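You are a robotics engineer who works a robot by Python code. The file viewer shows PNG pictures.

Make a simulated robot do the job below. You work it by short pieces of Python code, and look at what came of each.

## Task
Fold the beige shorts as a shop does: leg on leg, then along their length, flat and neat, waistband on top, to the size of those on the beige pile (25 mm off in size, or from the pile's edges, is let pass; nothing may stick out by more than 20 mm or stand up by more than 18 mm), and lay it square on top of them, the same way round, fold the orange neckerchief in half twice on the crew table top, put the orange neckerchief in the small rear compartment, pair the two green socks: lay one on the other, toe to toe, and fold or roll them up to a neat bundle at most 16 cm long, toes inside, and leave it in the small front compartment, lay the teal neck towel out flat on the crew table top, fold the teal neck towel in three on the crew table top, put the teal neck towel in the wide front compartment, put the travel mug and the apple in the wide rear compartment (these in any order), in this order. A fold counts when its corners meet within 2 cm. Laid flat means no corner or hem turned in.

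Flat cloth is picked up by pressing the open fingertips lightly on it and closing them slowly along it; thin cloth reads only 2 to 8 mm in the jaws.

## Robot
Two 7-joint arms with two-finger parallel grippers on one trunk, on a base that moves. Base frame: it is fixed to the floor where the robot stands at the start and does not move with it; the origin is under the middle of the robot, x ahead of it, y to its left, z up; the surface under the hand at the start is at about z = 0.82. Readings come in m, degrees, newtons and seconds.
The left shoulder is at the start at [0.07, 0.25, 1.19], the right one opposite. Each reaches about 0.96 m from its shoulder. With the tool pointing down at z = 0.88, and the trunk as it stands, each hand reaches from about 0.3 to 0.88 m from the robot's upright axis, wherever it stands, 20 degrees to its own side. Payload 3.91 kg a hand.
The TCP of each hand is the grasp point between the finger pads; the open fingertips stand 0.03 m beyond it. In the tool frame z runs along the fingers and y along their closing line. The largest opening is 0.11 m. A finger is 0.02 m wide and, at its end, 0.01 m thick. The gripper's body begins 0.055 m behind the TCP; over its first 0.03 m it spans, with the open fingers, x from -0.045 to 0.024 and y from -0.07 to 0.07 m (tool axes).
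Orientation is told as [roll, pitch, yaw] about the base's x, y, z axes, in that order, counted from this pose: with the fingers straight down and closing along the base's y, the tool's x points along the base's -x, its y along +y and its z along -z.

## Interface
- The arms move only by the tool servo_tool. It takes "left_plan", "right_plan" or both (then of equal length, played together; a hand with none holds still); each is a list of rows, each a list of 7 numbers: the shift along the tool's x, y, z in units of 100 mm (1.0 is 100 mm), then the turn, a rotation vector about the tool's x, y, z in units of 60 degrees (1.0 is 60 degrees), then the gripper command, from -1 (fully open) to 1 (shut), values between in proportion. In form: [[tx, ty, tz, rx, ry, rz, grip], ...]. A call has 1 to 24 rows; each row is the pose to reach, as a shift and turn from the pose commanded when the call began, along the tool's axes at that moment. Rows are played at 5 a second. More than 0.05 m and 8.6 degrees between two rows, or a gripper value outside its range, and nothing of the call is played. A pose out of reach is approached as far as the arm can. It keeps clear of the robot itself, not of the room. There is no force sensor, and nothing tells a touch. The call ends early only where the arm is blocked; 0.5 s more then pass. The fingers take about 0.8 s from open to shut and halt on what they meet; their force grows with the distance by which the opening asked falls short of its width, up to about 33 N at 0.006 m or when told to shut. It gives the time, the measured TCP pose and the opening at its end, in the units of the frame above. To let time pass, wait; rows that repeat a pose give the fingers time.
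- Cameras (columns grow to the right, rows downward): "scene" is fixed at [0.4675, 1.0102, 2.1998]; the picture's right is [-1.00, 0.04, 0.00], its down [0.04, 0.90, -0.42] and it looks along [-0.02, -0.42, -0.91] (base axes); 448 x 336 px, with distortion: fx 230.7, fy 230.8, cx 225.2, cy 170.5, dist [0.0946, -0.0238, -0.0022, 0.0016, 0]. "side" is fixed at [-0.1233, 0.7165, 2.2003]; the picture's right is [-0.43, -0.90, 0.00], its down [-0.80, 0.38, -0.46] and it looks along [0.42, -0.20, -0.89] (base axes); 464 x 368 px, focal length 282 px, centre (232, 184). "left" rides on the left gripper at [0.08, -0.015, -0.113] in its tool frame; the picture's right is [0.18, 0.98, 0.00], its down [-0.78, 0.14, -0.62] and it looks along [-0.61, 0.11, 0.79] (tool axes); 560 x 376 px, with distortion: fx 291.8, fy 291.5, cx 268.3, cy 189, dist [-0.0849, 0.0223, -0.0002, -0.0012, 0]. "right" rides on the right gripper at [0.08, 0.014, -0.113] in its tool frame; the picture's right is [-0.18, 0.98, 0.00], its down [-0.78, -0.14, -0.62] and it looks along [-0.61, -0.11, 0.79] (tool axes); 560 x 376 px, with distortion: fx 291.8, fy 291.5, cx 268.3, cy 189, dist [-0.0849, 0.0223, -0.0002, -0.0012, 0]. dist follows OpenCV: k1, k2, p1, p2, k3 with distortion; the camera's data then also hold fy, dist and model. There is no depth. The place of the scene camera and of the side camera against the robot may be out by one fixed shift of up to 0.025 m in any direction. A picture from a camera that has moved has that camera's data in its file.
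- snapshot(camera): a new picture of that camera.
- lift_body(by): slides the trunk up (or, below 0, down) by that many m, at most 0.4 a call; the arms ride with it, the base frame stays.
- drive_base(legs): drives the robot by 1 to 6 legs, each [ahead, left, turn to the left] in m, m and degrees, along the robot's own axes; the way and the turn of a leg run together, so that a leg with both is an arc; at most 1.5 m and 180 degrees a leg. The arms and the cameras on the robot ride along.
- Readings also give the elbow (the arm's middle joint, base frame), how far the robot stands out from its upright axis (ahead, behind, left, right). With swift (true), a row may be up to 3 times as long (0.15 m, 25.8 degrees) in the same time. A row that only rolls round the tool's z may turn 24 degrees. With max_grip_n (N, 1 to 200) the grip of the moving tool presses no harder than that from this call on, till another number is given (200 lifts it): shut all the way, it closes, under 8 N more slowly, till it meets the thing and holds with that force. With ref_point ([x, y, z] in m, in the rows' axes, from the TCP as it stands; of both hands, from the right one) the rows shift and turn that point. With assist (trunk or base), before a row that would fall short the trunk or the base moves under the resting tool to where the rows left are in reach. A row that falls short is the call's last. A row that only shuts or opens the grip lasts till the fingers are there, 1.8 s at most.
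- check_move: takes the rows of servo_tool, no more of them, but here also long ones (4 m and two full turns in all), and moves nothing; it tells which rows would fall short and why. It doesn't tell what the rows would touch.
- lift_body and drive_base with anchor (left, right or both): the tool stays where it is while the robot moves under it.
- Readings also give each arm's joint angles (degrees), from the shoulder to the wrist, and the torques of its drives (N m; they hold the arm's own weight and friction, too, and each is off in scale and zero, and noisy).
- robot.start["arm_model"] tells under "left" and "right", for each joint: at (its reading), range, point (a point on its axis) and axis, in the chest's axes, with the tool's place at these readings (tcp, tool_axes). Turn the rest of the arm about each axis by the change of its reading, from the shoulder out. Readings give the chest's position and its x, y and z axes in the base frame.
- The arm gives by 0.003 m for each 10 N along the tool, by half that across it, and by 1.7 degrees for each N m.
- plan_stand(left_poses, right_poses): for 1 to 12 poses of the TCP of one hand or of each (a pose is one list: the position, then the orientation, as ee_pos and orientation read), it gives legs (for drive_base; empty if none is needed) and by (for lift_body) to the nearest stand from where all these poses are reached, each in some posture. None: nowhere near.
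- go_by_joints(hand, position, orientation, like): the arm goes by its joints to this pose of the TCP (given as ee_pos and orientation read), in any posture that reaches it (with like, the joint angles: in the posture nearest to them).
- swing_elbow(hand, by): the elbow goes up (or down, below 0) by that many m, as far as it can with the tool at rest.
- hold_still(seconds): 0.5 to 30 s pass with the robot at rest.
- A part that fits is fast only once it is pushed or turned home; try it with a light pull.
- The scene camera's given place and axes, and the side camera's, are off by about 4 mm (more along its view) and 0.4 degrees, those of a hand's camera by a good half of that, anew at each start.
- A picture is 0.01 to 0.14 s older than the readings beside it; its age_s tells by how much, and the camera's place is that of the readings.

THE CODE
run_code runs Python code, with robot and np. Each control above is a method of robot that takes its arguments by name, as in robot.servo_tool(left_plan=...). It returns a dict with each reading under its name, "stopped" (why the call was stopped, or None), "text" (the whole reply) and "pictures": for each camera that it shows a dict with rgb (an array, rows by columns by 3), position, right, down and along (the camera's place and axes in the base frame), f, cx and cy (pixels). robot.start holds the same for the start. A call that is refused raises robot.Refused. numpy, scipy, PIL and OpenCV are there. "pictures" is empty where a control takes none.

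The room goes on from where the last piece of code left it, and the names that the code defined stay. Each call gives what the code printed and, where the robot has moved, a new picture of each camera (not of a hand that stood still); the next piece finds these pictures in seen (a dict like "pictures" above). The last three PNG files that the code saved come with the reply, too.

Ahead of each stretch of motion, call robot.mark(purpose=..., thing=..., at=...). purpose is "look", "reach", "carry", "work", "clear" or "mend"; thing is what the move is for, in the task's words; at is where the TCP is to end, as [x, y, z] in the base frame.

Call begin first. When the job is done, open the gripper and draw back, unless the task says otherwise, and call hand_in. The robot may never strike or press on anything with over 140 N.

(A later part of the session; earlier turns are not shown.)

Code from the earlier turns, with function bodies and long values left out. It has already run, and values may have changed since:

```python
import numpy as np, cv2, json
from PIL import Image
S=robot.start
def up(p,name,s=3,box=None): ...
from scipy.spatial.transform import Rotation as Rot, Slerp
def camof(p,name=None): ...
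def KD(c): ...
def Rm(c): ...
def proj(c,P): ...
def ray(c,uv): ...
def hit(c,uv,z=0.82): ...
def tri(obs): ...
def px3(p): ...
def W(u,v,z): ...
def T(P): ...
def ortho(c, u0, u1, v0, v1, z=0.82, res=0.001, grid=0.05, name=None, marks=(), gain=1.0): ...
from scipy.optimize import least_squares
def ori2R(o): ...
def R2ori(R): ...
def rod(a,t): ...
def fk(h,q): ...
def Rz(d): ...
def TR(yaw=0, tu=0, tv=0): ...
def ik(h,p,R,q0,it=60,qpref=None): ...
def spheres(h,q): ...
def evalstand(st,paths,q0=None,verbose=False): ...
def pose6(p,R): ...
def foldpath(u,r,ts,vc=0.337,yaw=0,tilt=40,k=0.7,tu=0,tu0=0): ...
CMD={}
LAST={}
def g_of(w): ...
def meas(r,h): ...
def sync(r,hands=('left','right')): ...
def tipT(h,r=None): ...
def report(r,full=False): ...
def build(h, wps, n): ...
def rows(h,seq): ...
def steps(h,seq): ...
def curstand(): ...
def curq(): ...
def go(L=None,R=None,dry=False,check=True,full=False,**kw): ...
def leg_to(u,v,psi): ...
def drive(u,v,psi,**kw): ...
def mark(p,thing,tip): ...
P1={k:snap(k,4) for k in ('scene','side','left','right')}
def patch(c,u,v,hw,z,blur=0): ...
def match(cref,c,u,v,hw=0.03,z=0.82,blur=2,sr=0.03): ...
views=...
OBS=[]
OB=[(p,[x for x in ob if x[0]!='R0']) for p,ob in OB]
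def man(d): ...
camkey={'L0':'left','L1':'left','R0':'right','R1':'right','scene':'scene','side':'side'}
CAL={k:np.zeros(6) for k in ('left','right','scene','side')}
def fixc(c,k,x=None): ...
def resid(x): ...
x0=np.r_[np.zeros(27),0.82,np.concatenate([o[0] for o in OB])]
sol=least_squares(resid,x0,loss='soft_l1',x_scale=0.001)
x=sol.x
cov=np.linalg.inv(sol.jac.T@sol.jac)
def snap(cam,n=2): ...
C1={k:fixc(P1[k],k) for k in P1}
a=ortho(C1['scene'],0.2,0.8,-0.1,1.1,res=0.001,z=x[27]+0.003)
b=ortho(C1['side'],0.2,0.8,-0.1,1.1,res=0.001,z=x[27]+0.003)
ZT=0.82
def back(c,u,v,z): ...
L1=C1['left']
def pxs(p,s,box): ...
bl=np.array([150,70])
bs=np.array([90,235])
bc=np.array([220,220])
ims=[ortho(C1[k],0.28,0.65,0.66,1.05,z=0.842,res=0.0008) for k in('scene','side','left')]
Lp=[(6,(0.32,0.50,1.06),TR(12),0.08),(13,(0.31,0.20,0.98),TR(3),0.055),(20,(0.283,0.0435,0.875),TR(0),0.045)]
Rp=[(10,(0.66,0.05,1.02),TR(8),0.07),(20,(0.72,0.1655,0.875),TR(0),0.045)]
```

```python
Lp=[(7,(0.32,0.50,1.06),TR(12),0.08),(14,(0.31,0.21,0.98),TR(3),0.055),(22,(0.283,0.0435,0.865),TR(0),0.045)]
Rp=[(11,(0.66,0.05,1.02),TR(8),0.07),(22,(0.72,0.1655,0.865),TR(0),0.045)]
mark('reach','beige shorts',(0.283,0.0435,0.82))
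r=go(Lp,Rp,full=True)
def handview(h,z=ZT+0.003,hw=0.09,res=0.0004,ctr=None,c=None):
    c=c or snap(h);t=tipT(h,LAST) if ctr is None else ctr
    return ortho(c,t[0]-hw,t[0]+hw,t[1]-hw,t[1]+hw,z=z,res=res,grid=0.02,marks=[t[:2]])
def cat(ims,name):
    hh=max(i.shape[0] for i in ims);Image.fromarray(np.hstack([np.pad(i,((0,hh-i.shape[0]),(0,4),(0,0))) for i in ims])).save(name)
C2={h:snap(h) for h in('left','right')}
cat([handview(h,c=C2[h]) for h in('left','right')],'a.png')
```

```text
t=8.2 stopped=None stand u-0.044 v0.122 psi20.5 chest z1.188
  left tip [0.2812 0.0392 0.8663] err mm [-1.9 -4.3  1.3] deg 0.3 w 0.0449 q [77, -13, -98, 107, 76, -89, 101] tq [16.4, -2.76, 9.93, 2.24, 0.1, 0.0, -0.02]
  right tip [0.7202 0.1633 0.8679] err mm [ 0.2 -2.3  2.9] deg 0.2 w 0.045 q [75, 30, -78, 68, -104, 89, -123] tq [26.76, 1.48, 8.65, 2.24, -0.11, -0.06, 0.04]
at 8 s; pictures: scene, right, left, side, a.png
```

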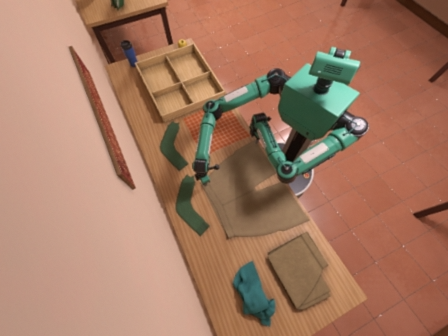

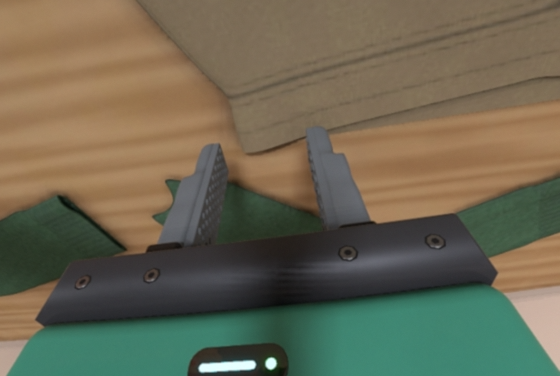

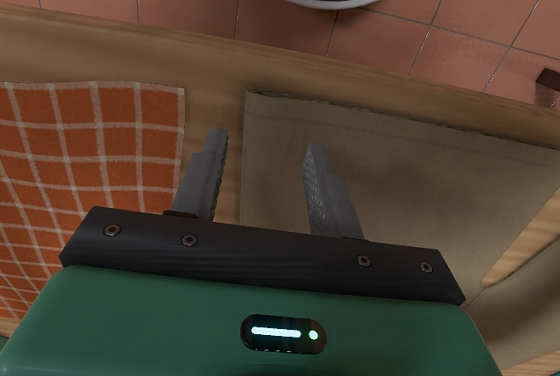

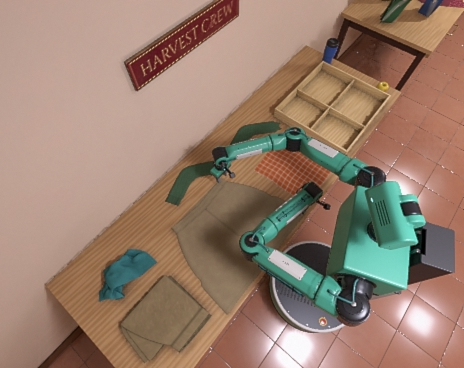

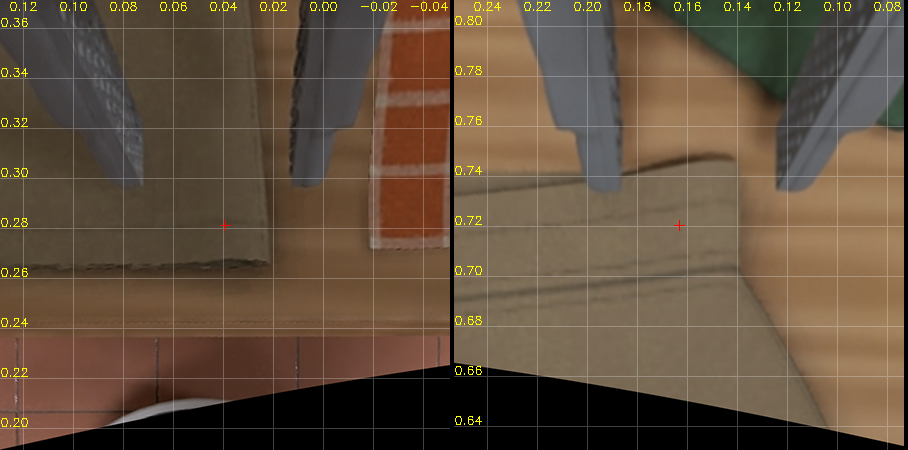

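```python
sync(LAST)
CMD['left'][2]=CMD['right'][2]=0.045
R1=C1['right'];L0=fixc(S['pictures']['left'],'left')
def zsweep(ca,cb,u,v,hw,zs=np.arange(0.808,0.84,0.004)):
    o=[]
    for z in zs:
        m,q=match(ca,cb,u,v,hw,z=z,blur=1,sr=0.015)
        o.append(None if m is None else (round(z,3),((m-[u,v])*1000).round(1).tolist(),round(float(q),2)))
    print([x for x in o if x])
zsweep(C2['right'],R1,0.80,-0.015,0.035)
zsweep(C2['right'],L0,0.69,0.335,0.03)
zsweep(C2['right'],L0,0.70,0.145,0.025)
zsweep(C2['left'],R1,0.53,-0.2,0.025)
a=ortho(C2['right'],0.55,0.95,-0.15,0.4,z=0.822);b=ortho(C2['left'],0.2,0.6,-0.35,0.4,z=0.822)
cat([a,b],'a.png')
```

```text
[(np.float64(0.812), [1.2, 12.2], 0.95), (np.float64(0.816), [0.7, 7.0], 0.95), (np.float64(0.82), [-1.1, 1.4], 0.95), (np.float64(0.824), [-1.3, -3.7], 0.95), (np.float64(0.828), [-0.9, -8.7], 0.93), (np.float64(0.832), [-0.3, -13.3], 0.85)]
[(np.float64(0.812), [8.0, -11.5], 0.13), (np.float64(0.836), [10.9, 6.4], 0.12)]
[(np.float64(0.808), [1.1, -3.6], 0.95), (np.float64(0.812), [0.9, -3.2], 0.96), (np.float64(0.816), [0.5, -2.7], 0.96), (np.float64(0.82), [0.2, -2.4], 0.97), (np.float64(0.824), [-0.2, -2.0], 0.97), (np.float64(0.828), [-0.6, -1.7], 0.97), (np.float64(0.832), [-0.8, -1.2], 0.97), (np.float64(0.836), [-1.1, -0.7], 0.97)]
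[(np.float64(0.808), [12.8, 8.6], 0.45), (np.float64(0.816), [5.6, 0.0], 0.28), (np.float64(0.82), [3.5, -2.9], 0.37), (np.float64(0.824), [6.6, -6.8], 0.4), (np.float64(0.828), [12.7, -12.2], 0.35), (np.float64(0.836), [0.1, 4.8], 0.38)]
at 8 s; pictures: a.png
```

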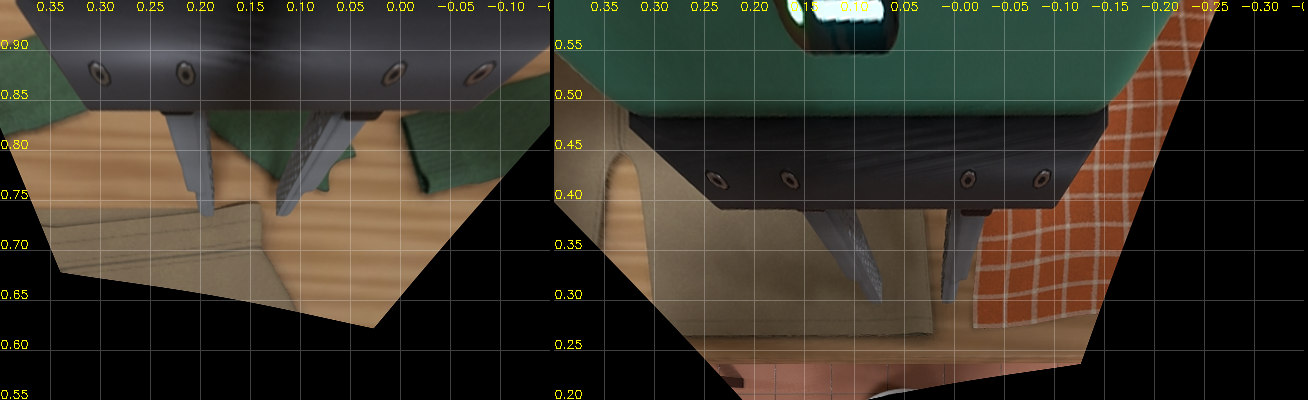

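```python
r=go([(4,(0.286,0.047,0.828),TR(0),None),(7,(0.286,0.047,0.820),None,None)],[(4,(0.722,0.164,0.828),TR(0),None),(7,(0.722,0.164,0.820),None,None)],full=True)
C3={h:snap(h) for h in('left','right')}
def zoomtip(h,c=None,s=4,gain=1.5):
    c=c or snap(h);im=c['rgb'][90:240,170:390]
    return cv2.resize(np.clip(im*gain,0,255).astype(np.uint8),None,fx=s,fy=s,interpolation=cv2.INTER_CUBIC)
cat([zoomtip('left',C3['left'],3,2.0),zoomtip('right',C3['right'],3,1.2)],'a.png')
```

```text
t=9.9 stopped=None stand u-0.044 v0.122 psi20.4 chest z1.189
  left tip [0.2866 0.0485 0.8227] err mm [0.5 1.3 2.7] deg 0.5 w 0.045 q [74, -12, -102, 105, 72, -86, 98] tq [15.69, -4.21, 7.16, 1.42, 0.17, 0.34, -0.02]
  right tip [0.7203 0.1647 0.8212] err mm [-1.7  0.5  1.2] deg 0.3 w 0.0445 q [72, 28, -79, 65, -105, 85, -124] tq [21.53, 0.68, 5.93, 2.77, 0.08, -0.3, 0.05]
at 10 s; pictures: scene, right, left, side, a.png
```

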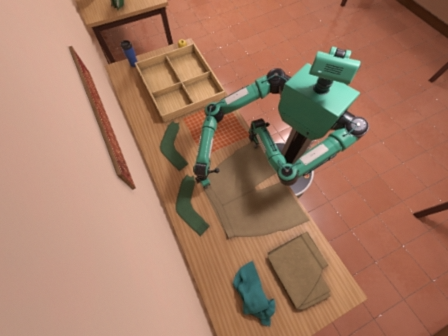

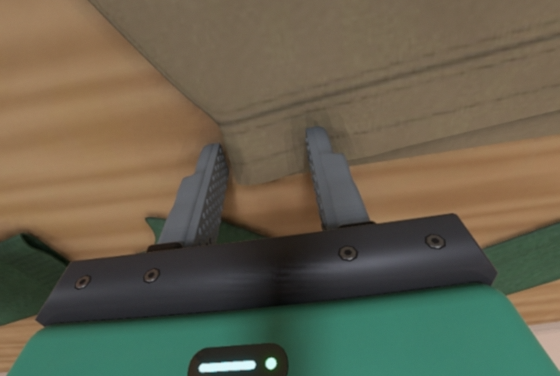

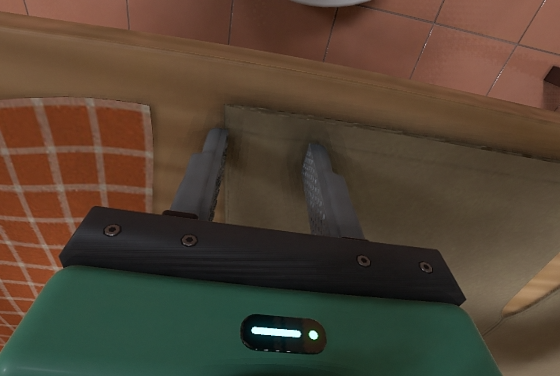

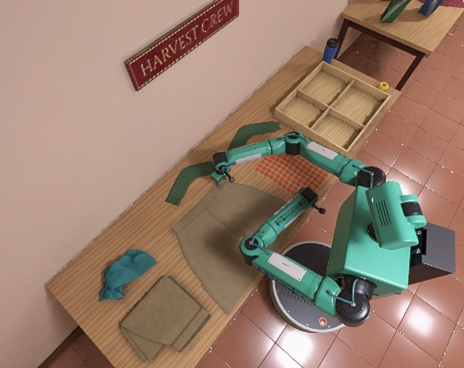

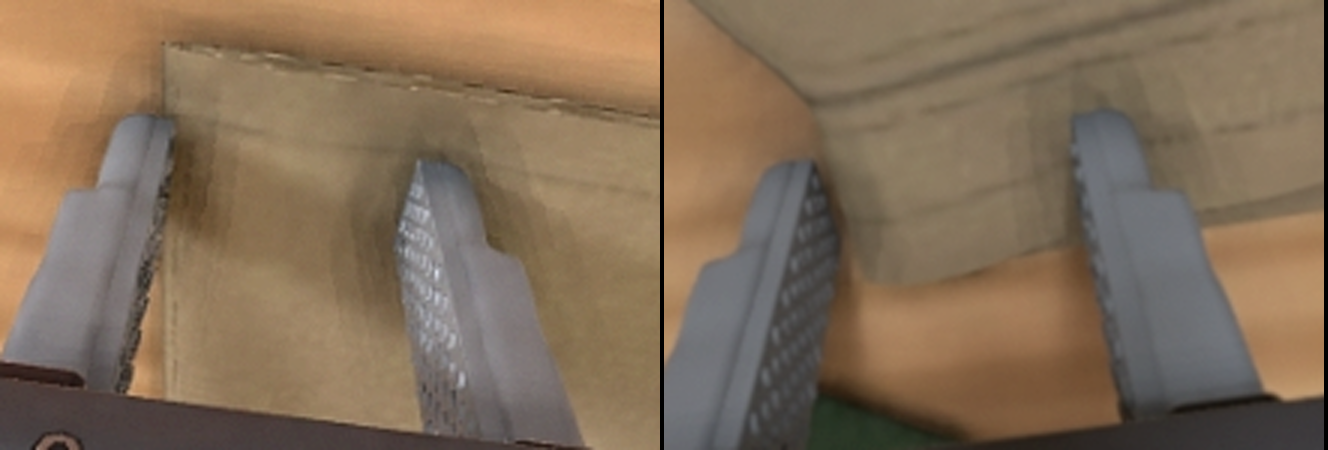

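```python
mark('work','beige shorts',(0.286,0.065,0.82))
def closeline(h,d,n=8,wend=0.0,dz=0):
    t=tipT(h);w0=CMD[h][2];d=np.array([d[0],d[1],dz])
    return [(i,t+d*i/n,None,w0+(wend-w0)*i/n) for i in range(1,n+1)]+[(n+1,None,None,None)]
r=go(closeline('left',(0,0.018),dz=0.0005),closeline('right',(0,0.018)),full=True)
cat([zoomtip('left',None,3,2.0),zoomtip('right',None,3,1.2)],'a.png')
```

```text
t=11.7 stopped=None stand u-0.044 v0.122 psi20.4 chest z1.189
  left tip [0.2863 0.0658 0.8232] err mm [0.3 0.8 2.7] deg 0.5 w 0.0064 q [74, -9, -102, 107, 72, -86, 98] tq [16.02, -1.98, 6.51, 1.67, 0.39, -0.37, 0.01]
  right tip [0.7208 0.181  0.8236] err mm [-1.2 -1.1  3.6] deg 0.4 w 0.006 q [72, 26, -79, 62, -105, 85, -124] tq [22.96, 0.26, 5.9, 2.4, -0.06, -0.64, 0.06]
at 12 s; pictures: scene, right, left, side, a.png
```

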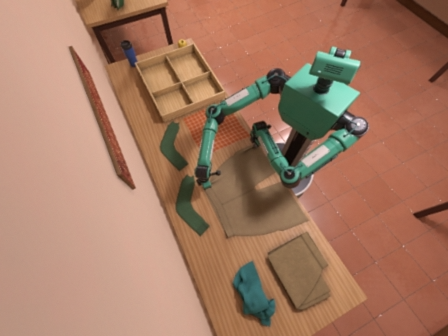

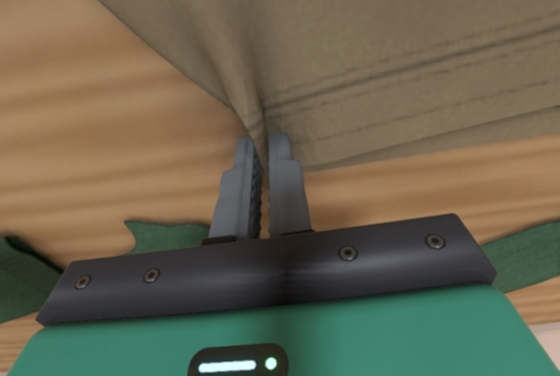

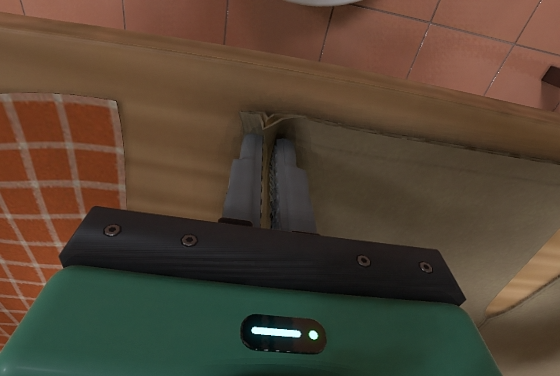

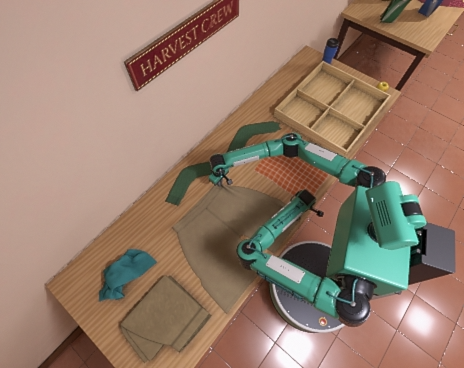

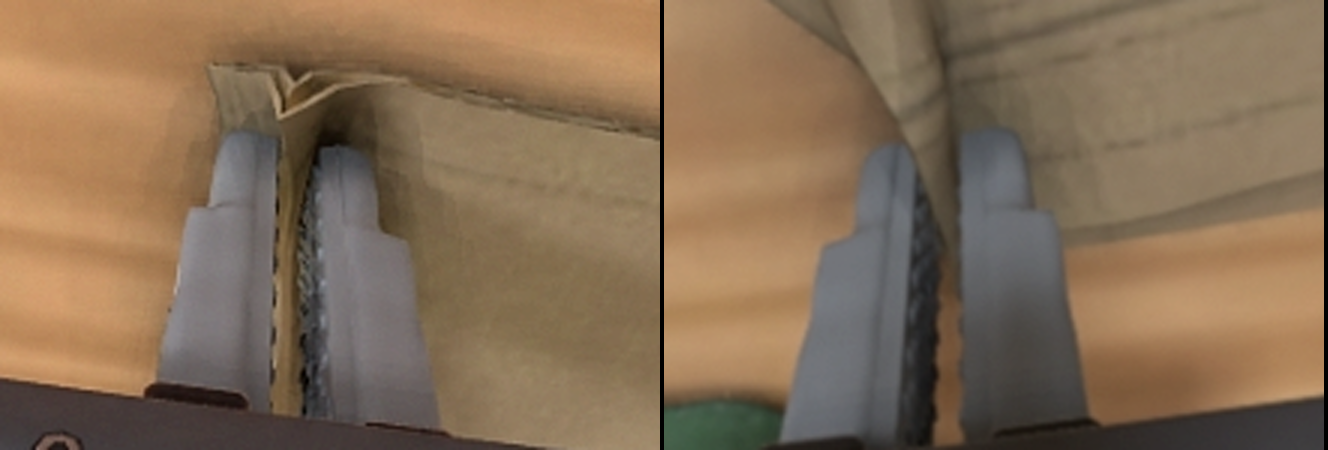

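```python
endL=[(W(0.286,0.43,0.99),TR(0)),(W(0.286,0.54,0.92),TR(0,0,-15)),(W(0.286,0.60,0.837),TR(0,0,-30))]
endR=[(W(0.722,0.455,0.89),TR(0,5)),(W(0.722,0.475,0.865),TR(0,12,-15)),(W(0.722,0.486,0.837),TR(0,15,-30))]
tcp=lambda l:[(p-0.03*R[:,2],R) for p,R in l]
for v0 in (0.35,0.372,0.39): print(evalstand((-0.044,v0,20.4,1.189),{'left':tcp(endL),'right':tcp(endR)},curq()))
mark('work','beige shorts',(0.286,0.60,0.837))
r=go([(3,(0.286,0.078,0.875),TR(0),0),(9,(0.286,0.175,0.99),TR(0),0)],[(3,(0.722,0.186,0.848),TR(0),0),(9,(0.722,0.207,0.89),TR(0,5),0)])
```

```text
(np.float64(0.0), np.float64(0.156), np.float64(0.09), np.float64(13.0))
(np.float64(0.0), np.float64(0.145), np.float64(0.082), np.float64(14.0))
(np.float64(0.0), np.float64(0.136), np.float64(0.076), np.float64(14.0))
t=15.4 stopped=None stand u-0.044 v0.122 psi20.5 chest z1.189
  left tip [0.2878 0.1762 0.9888] err mm [ 1.7  1.1 -1.2] deg 0.6 w 0.0064 q [87, 6, -84, 123, 90, -97, 96] tq 
  right tip [0.7217 0.2083 0.888 ] err mm [-0.3  1.5 -2. ] deg 0.4 w 0.006 q [77, 26, -79, 68, -107, 88, -118] tq
at 16 s; pictures: scene, right, left, side
```

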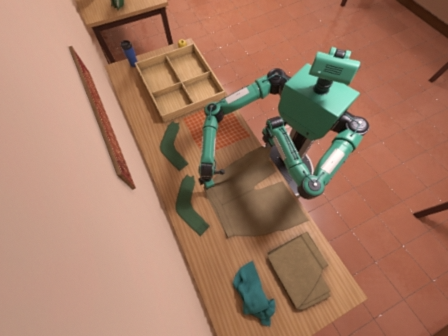

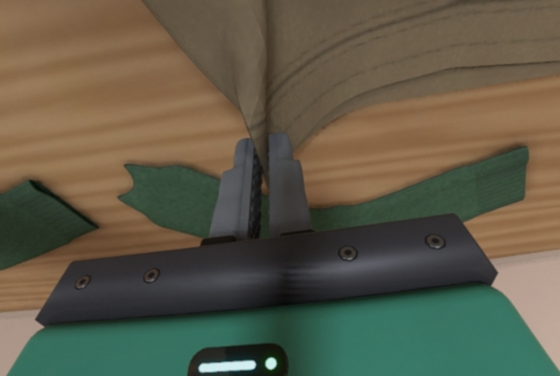

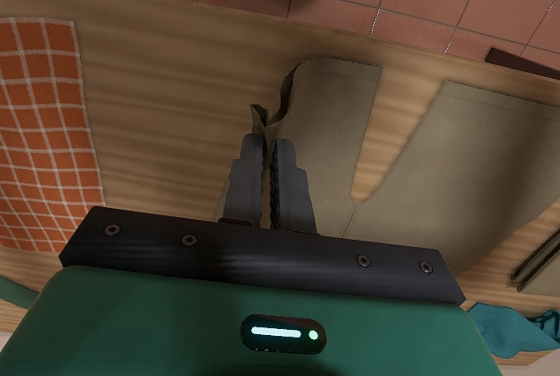

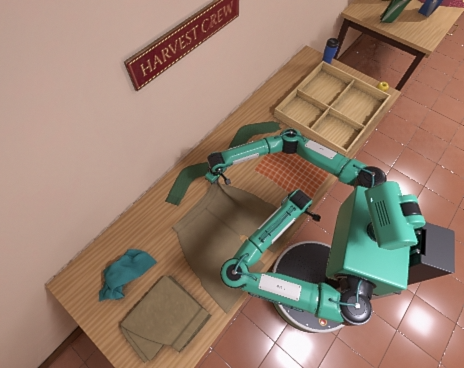

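```python
r=drive(-0.044,0.347,20.5)
def top(u0,u1,v0,v1,z=0.824,res=0.001,cams=('scene','side'),name='a.png',marks=(),grid=0.05,vert=False):
    ims=[ortho(snap(k),u0,u1,v0,v1,z=z,res=res,marks=marks,grid=grid) for k in cams]
    if vert: Image.fromarray(np.vstack(ims)).save(name)
    else: cat(ims,name)
top(0.2,0.8,0.2,0.75)
```

```text
t=18.0 stopped=None stand u-0.041 v0.345 psi20.3 chest z1.188
  left tip [0.2894 0.4006 0.988 ] err mm [0. 0. 0.] deg 0.0 w 0.0064 q [87, 6, -84, 123, 90, -97, 96] tq 
  right tip [0.7242 0.432  0.889 ] err mm [0. 0. 0.] deg 0.0 w 0.006 q [77, 26, -79, 68, -107, 88, -118] tq
at 18 s; pictures: scene, right, left, side, a.png
```

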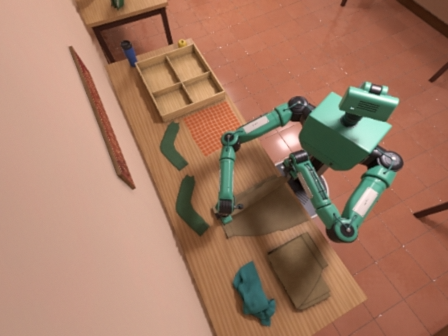

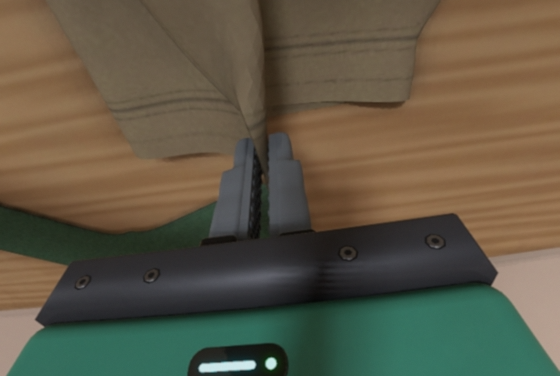

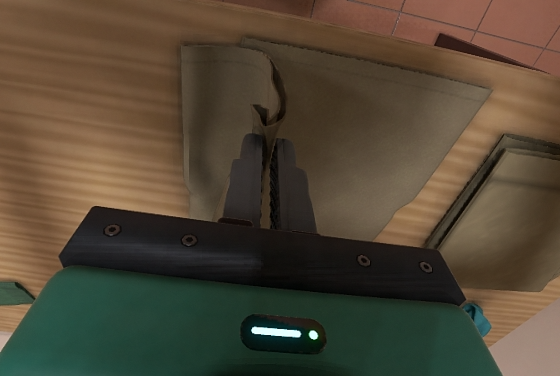

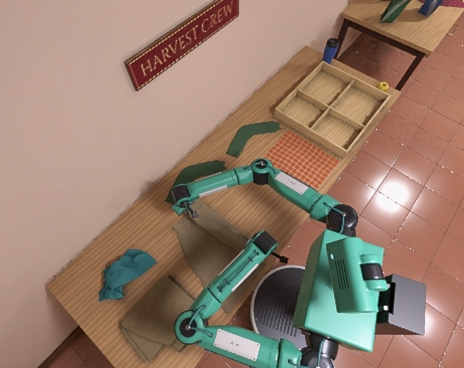

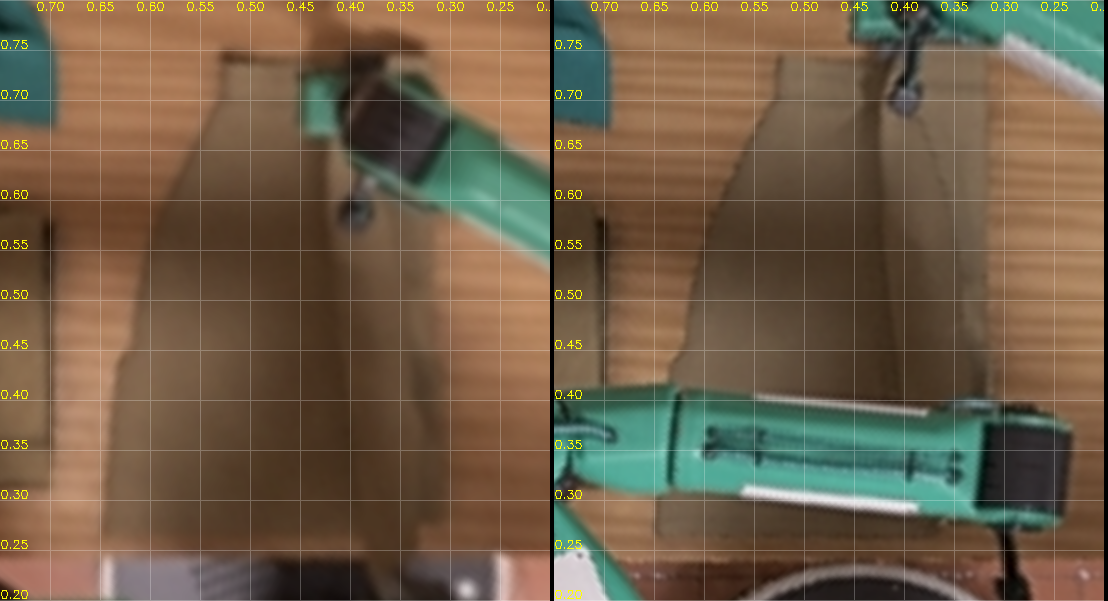

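```python
CMD['left'][2]=CMD['right'][2]=0
Lp=[(5,(0.288,0.515,0.94),TR(0,0,-12),0),(9,(0.286,0.588,0.868),TR(0,0,-25),0),(12,(0.286,0.603,0.838),TR(0,0,-30),0)]
Rp=[(5,(0.723,0.458,0.878),TR(0,8,-12),0),(9,(0.721,0.480,0.852),TR(0,10,-25),0),(12,(0.720,0.486,0.838),TR(0,10,-30),0)]
go(Lp,Rp,dry=True)
r=go(Lp,Rp)
top(0.2,0.8,0.2,0.75)
cat([zoomtip('left',None,3,2.0),zoomtip('right',None,3,1.2)],'b.png')
```

```text
steps {'left': [0.031, 3.616], 'right': [0.011, 3.674]} n 12
model err,arm gap,chest gap,margin [0.0, 0.156, 0.088, 13.0]
every row is in reach
t=21.7 stopped=None stand u-0.041 v0.345 psi20.3 chest z1.187
  left tip [0.287  0.6023 0.8382] err mm [ 0.9 -0.8  0.2] deg 0.2 w 0.0062 q [60, 55, -83, 125, 88, -63, 43] tq 
  right tip [0.7198 0.4851 0.8378] err mm [-0.2 -0.9 -0.1] deg 0.1 w 0.0052 q [78, -1, -94, 36, -118, 99, -121] tq
at 22 s; pictures: scene, right, left, side, a.png, b.png
```

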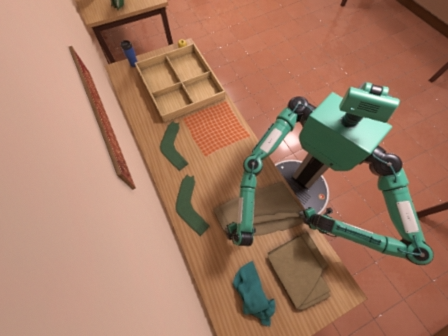

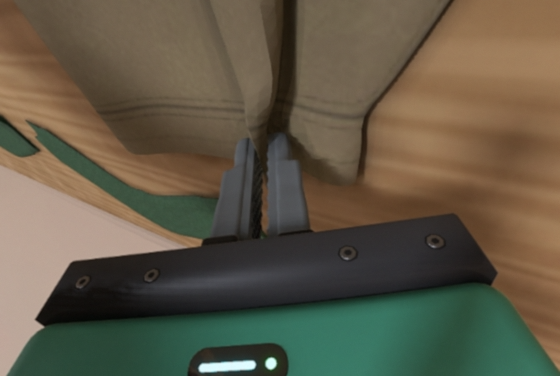

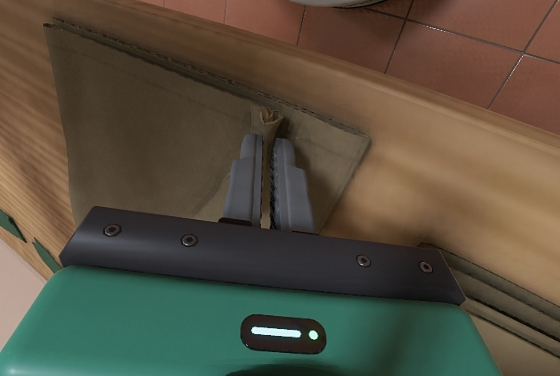

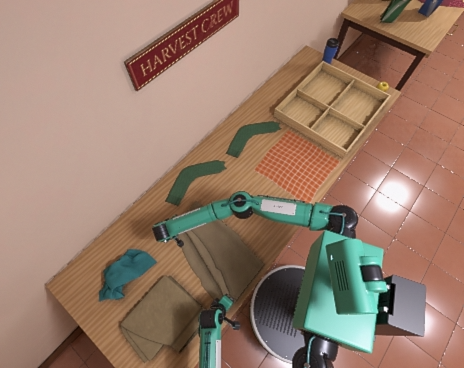

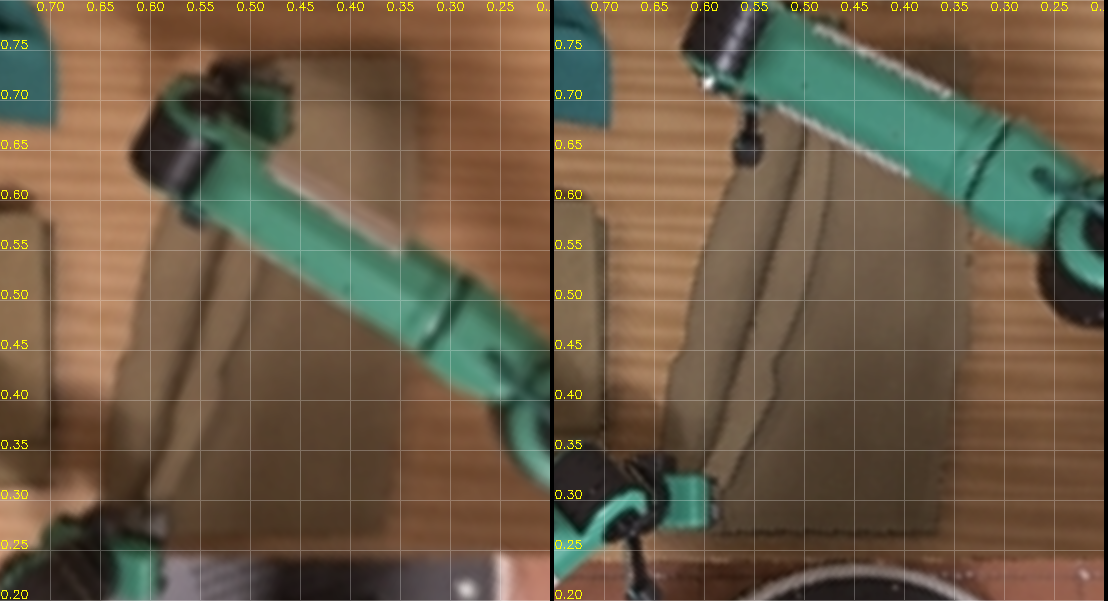

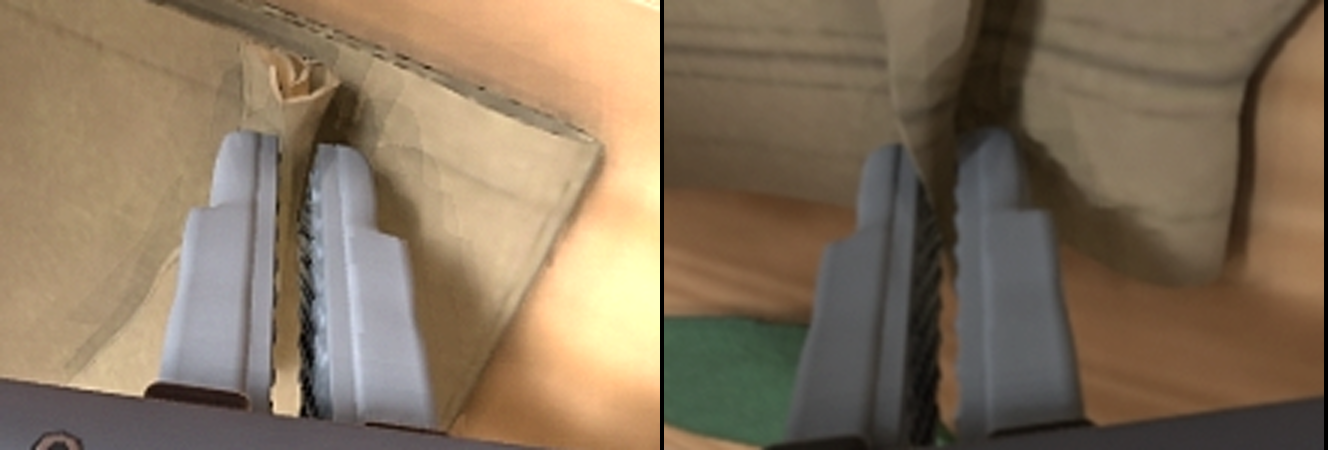

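```python
mark('clear','beige shorts',(0.286,0.615,0.85))
r=go([(5,(0.286,0.614,0.850),None,0.05)],[(5,(0.720,0.497,0.850),None,0.05)])
top(0.2,0.8,0.2,0.75)
cat([zoomtip('left',None,3,1.5),zoomtip('right',None,3,1.4)],'b.png')
```

```text
t=23.7 stopped=None stand u-0.041 v0.345 psi20.3 chest z1.187
  left tip [0.2867 0.6123 0.8519] err mm [ 0.7 -1.6  1.8] deg 0.3 w 0.0503 q [61, 57, -82, 125, 90, -64, 42] tq 
  right tip [0.7218 0.4953 0.8492] err mm [ 2.  -1.6 -0.7] deg 0.4 w 0.0503 q [79, -3, -94, 32, -117, 99, -123] tq
at 24 s; pictures: scene, right, left, side, a.png, b.png
```

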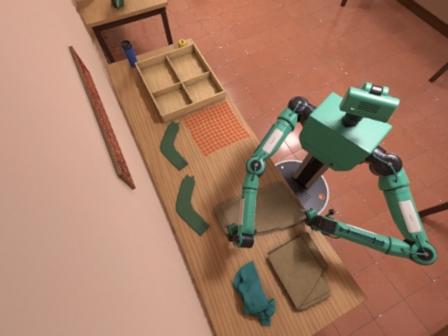

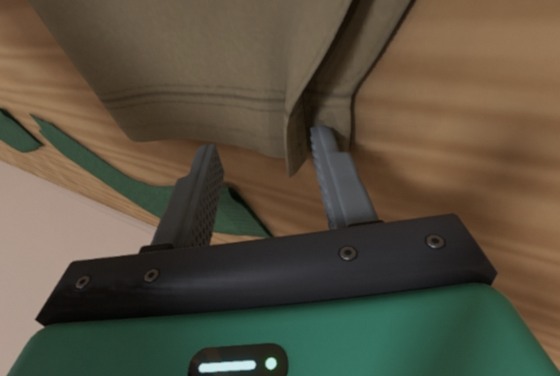

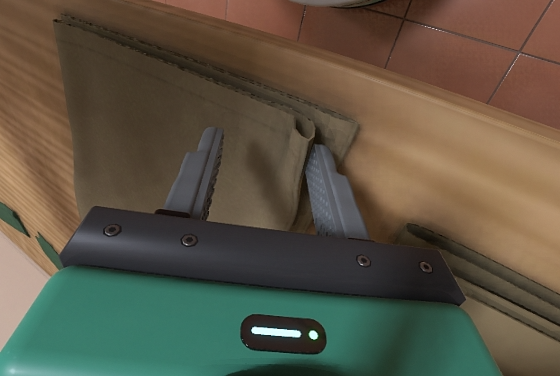

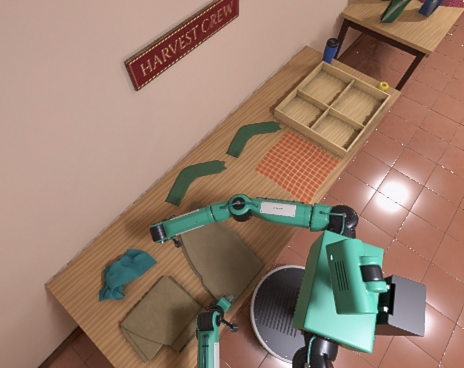

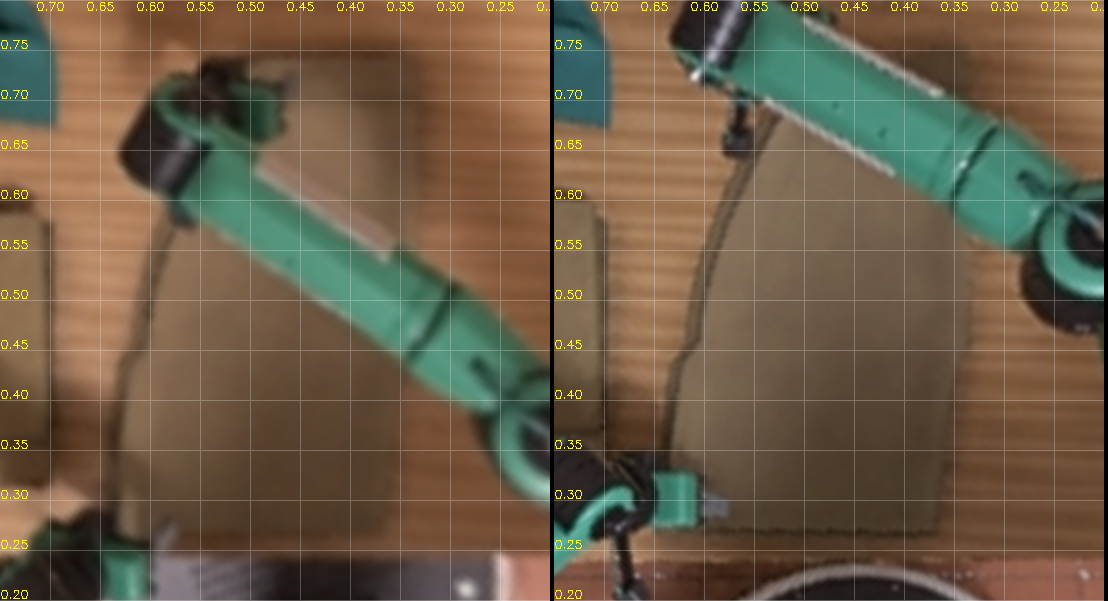

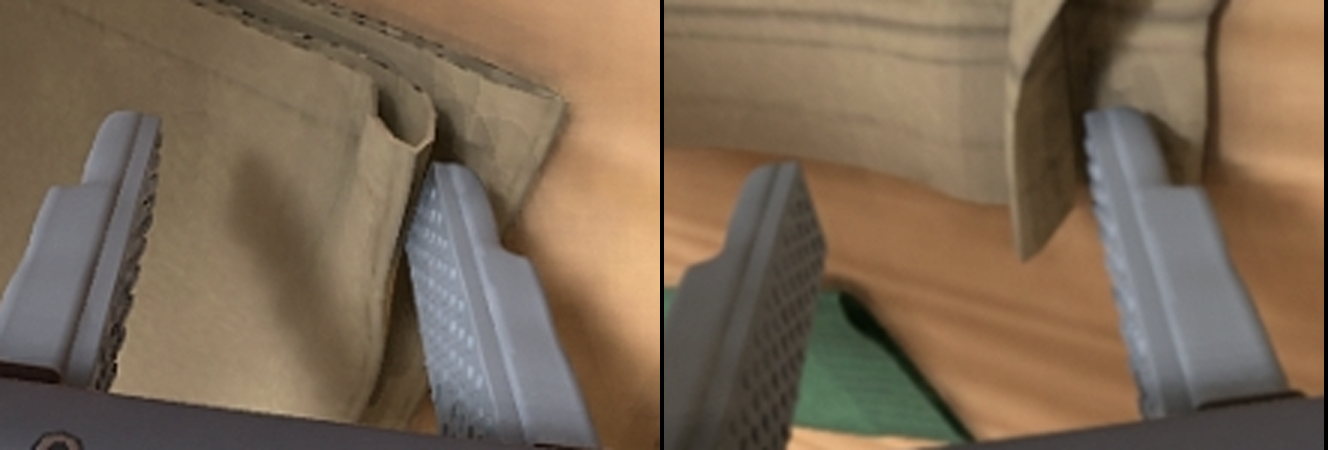

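```python
r=go([(4,(0.284,0.648,0.848),TR(0,0,-12),None),(8,(0.284,0.668,0.875),TR(0,0,0),None)],[(4,(0.718,0.530,0.848),TR(0,12,-12),None),(8,(0.712,0.548,0.875),TR(0,12,0),None)])
top(0.2,0.8,0.2,0.75)
cat([zoomtip('left',None,3,1.5),zoomtip('right',None,3,1.4)],'b.png')
```

```text
t=25.9 stopped=None stand u-0.041 v0.345 psi20.3 chest z1.187
  left tip [0.2859 0.6682 0.8762] err mm [1.8 0.4 1.2] deg 0.5 w 0.0503 q [72, 51, -86, 131, 74, -89, 59] tq 
  right tip [0.7115 0.5471 0.8762] err mm [-0.4 -1.   1.3] deg 0.3 w 0.0503 q [79, 12, -84, 59, -113, 83, -112] tq
at 26 s; pictures: scene, right, left, side, a.png, b.png
```

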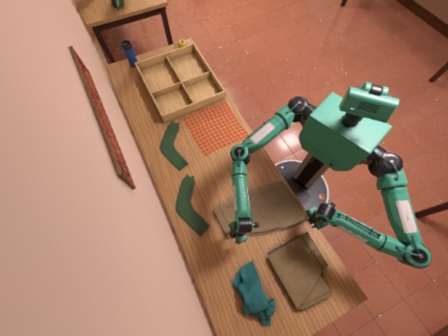

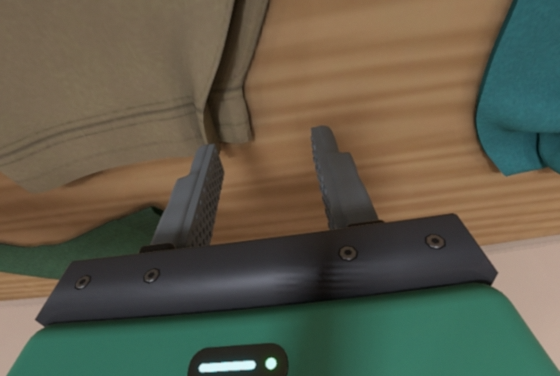

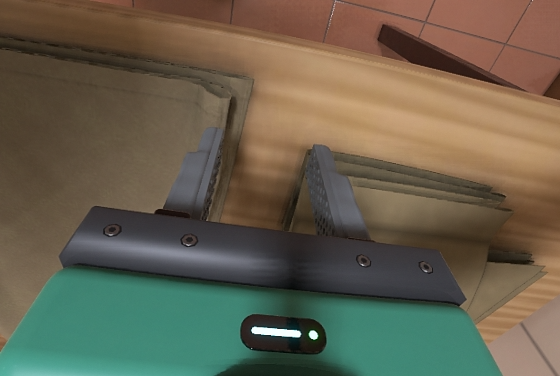

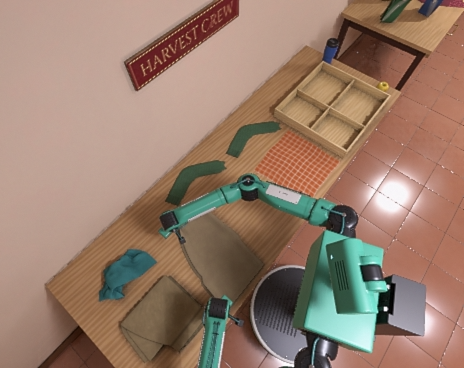

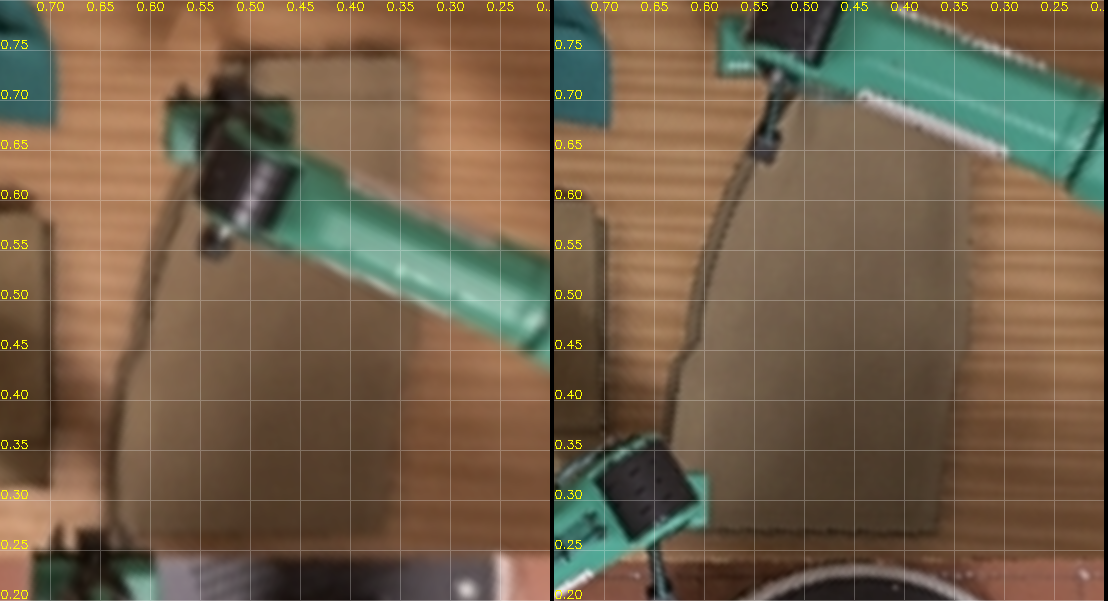

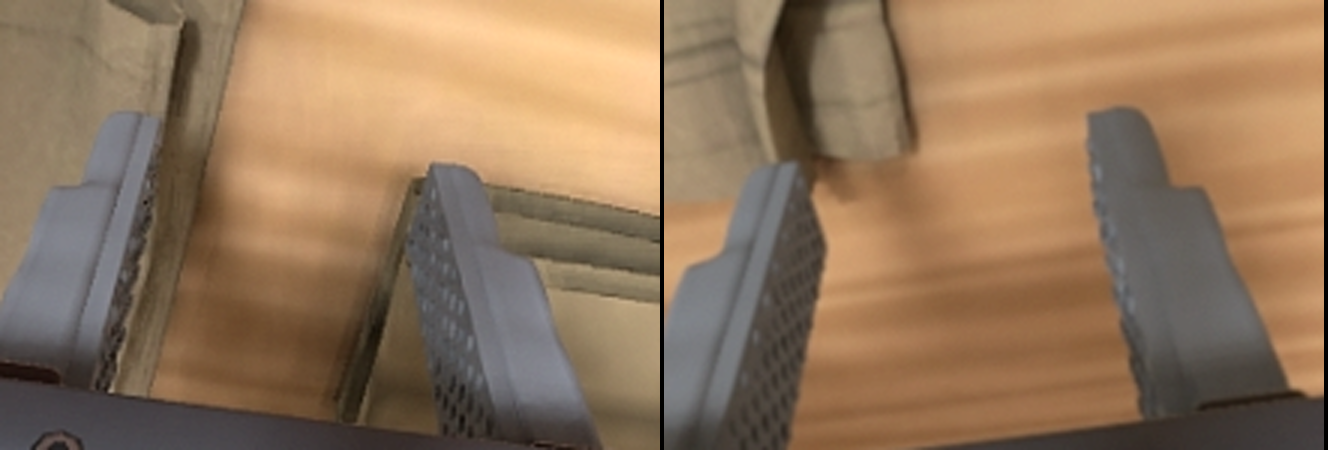

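```python
C4={h:snap(h) for h in('left','right')}
def crop(c,box,s=6,gain=1.3): return cv2.resize(np.clip(c['rgb'][box[1]:box[3],box[0]:box[2]]*gain,0,255).astype(np.uint8),None,fx=s,fy=s,interpolation=cv2.INTER_CUBIC)
cat([crop(C4['left'],(150,50,270,200),6,1.6),crop(C4['right'],(150,40,270,190),6,1.4)],'a.png')
cat([handview('left',z=0.828,ctr=(0.32,0.62),c=C4['left'],res=0.0003),handview('right',z=0.828,ctr=(0.70,0.49),c=C4['right'],res=0.0003)],'b.png')
```

```text
at 26 s; pictures: a.png, b.png
```

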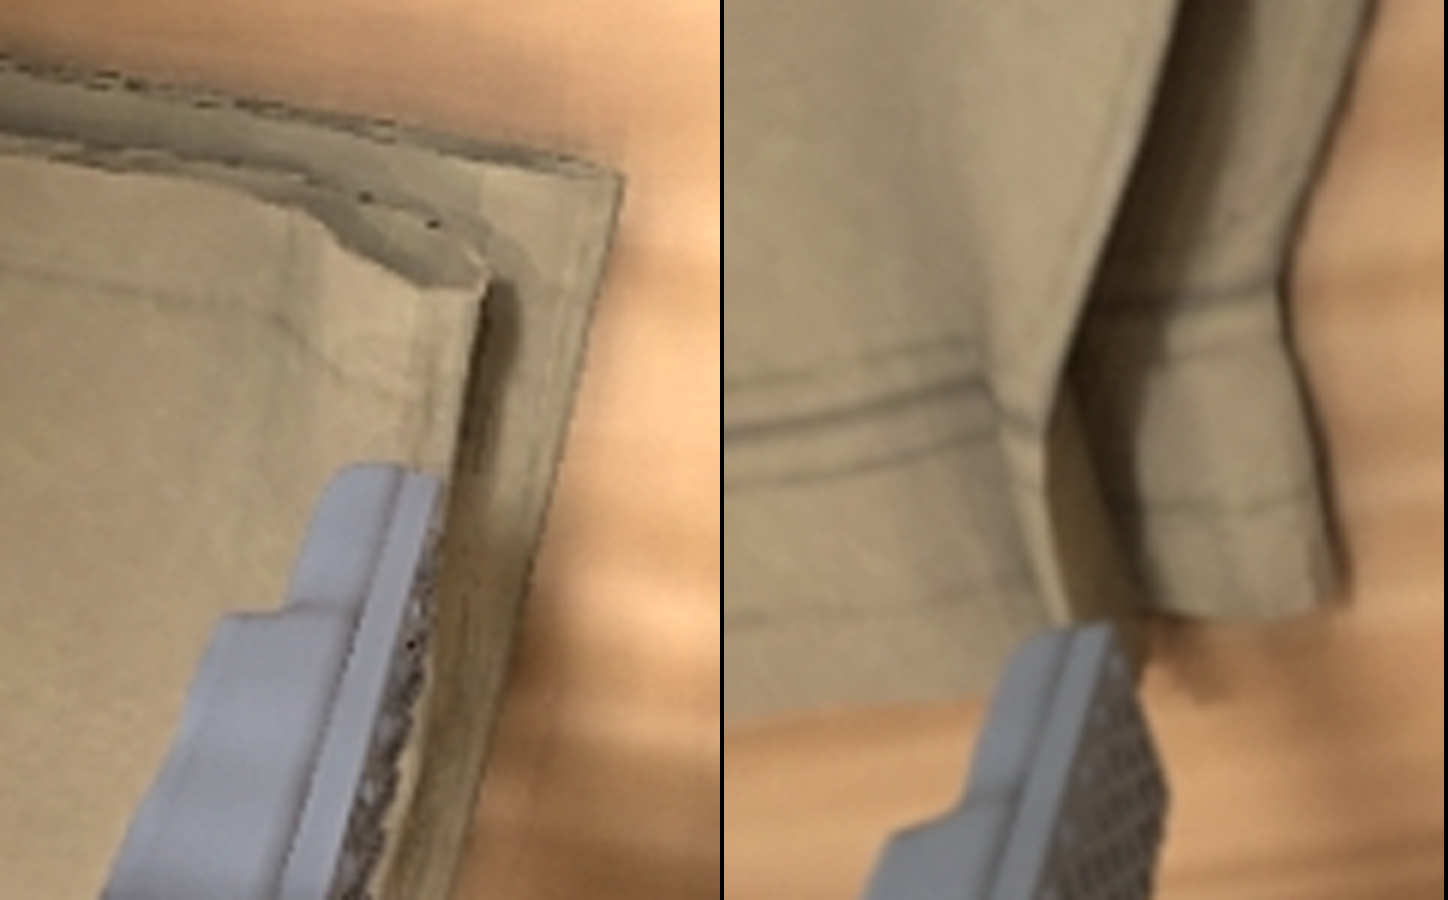

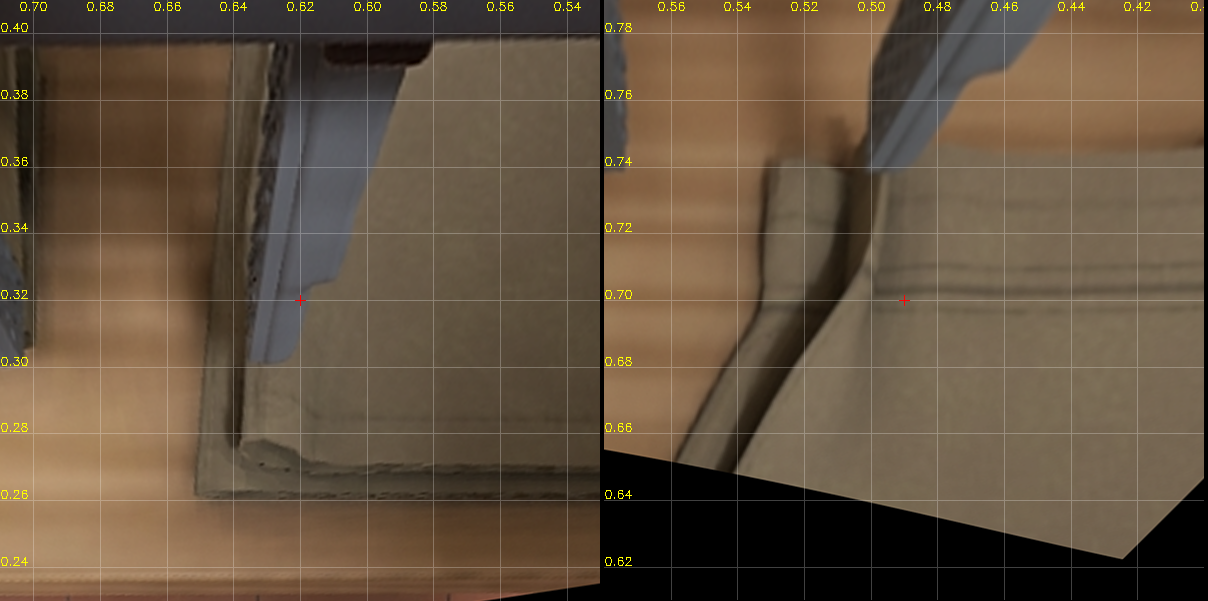

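```python
sync(LAST)
Lp=[(4,(0.284,0.612,0.862),TR(0),0.0),(7,(0.283,0.602,0.834),None,0),(11,(0.282,0.624,0.829),None,0),(13,(0.282,0.628,0.8245),None,0),(15,None,None,0),(19,(0.283,0.64,0.875),None,0)]
Rp=[(4,(0.72,0.482,0.866),TR(0,3),0.0),(7,(0.722,0.474,0.835),TR(0,0),0),(11,(0.724,0.503,0.830),None,0),(13,(0.724,0.507,0.8245),None,0),(15,None,None,0),(19,(0.735,0.515,0.875),TR(0,5),0)]
go(Lp,Rp,dry=True)
mark('work','beige shorts',(0.724,0.507,0.825))
r=go(Lp,Rp)
C5={h:snap(h) for h in('left','right')}
cat([crop(C5['left'],(190,30,340,180),5,1.6),crop(C5['right'],(190,30,340,180),5,1.4)],'a.png')
cat([handview('left',z=0.828,ctr=(0.32,0.62),c=C5['left'],res=0.0003),handview('right',z=0.828,ctr=(0.70,0.49),c=C5['right'],res=0.0003)],'b.png')
```

```text
steps {'left': [0.018, 0.17], 'right': [0.021, 2.61]} n 19
model err,arm gap,chest gap,margin [0.0, 0.255, 0.145, 14.0]
every row is in reach
t=30.0 stopped=None stand u-0.041 v0.345 psi20.3 chest z1.186
  left tip [0.2816 0.6394 0.874 ] err mm [-1.3 -0.7 -1. ] deg 0.3 w 0.0001 q [72, 47, -88, 132, 74, -90, 64] tq 
  right tip [0.7352 0.514  0.8727] err mm [ 0.2 -0.8 -2.3] deg 0.4 w 0.0 q [79, 12, -81, 50, -107, 85, -122] tq
at 30 s; pictures: scene, right, left, side, a.png, b.png
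```

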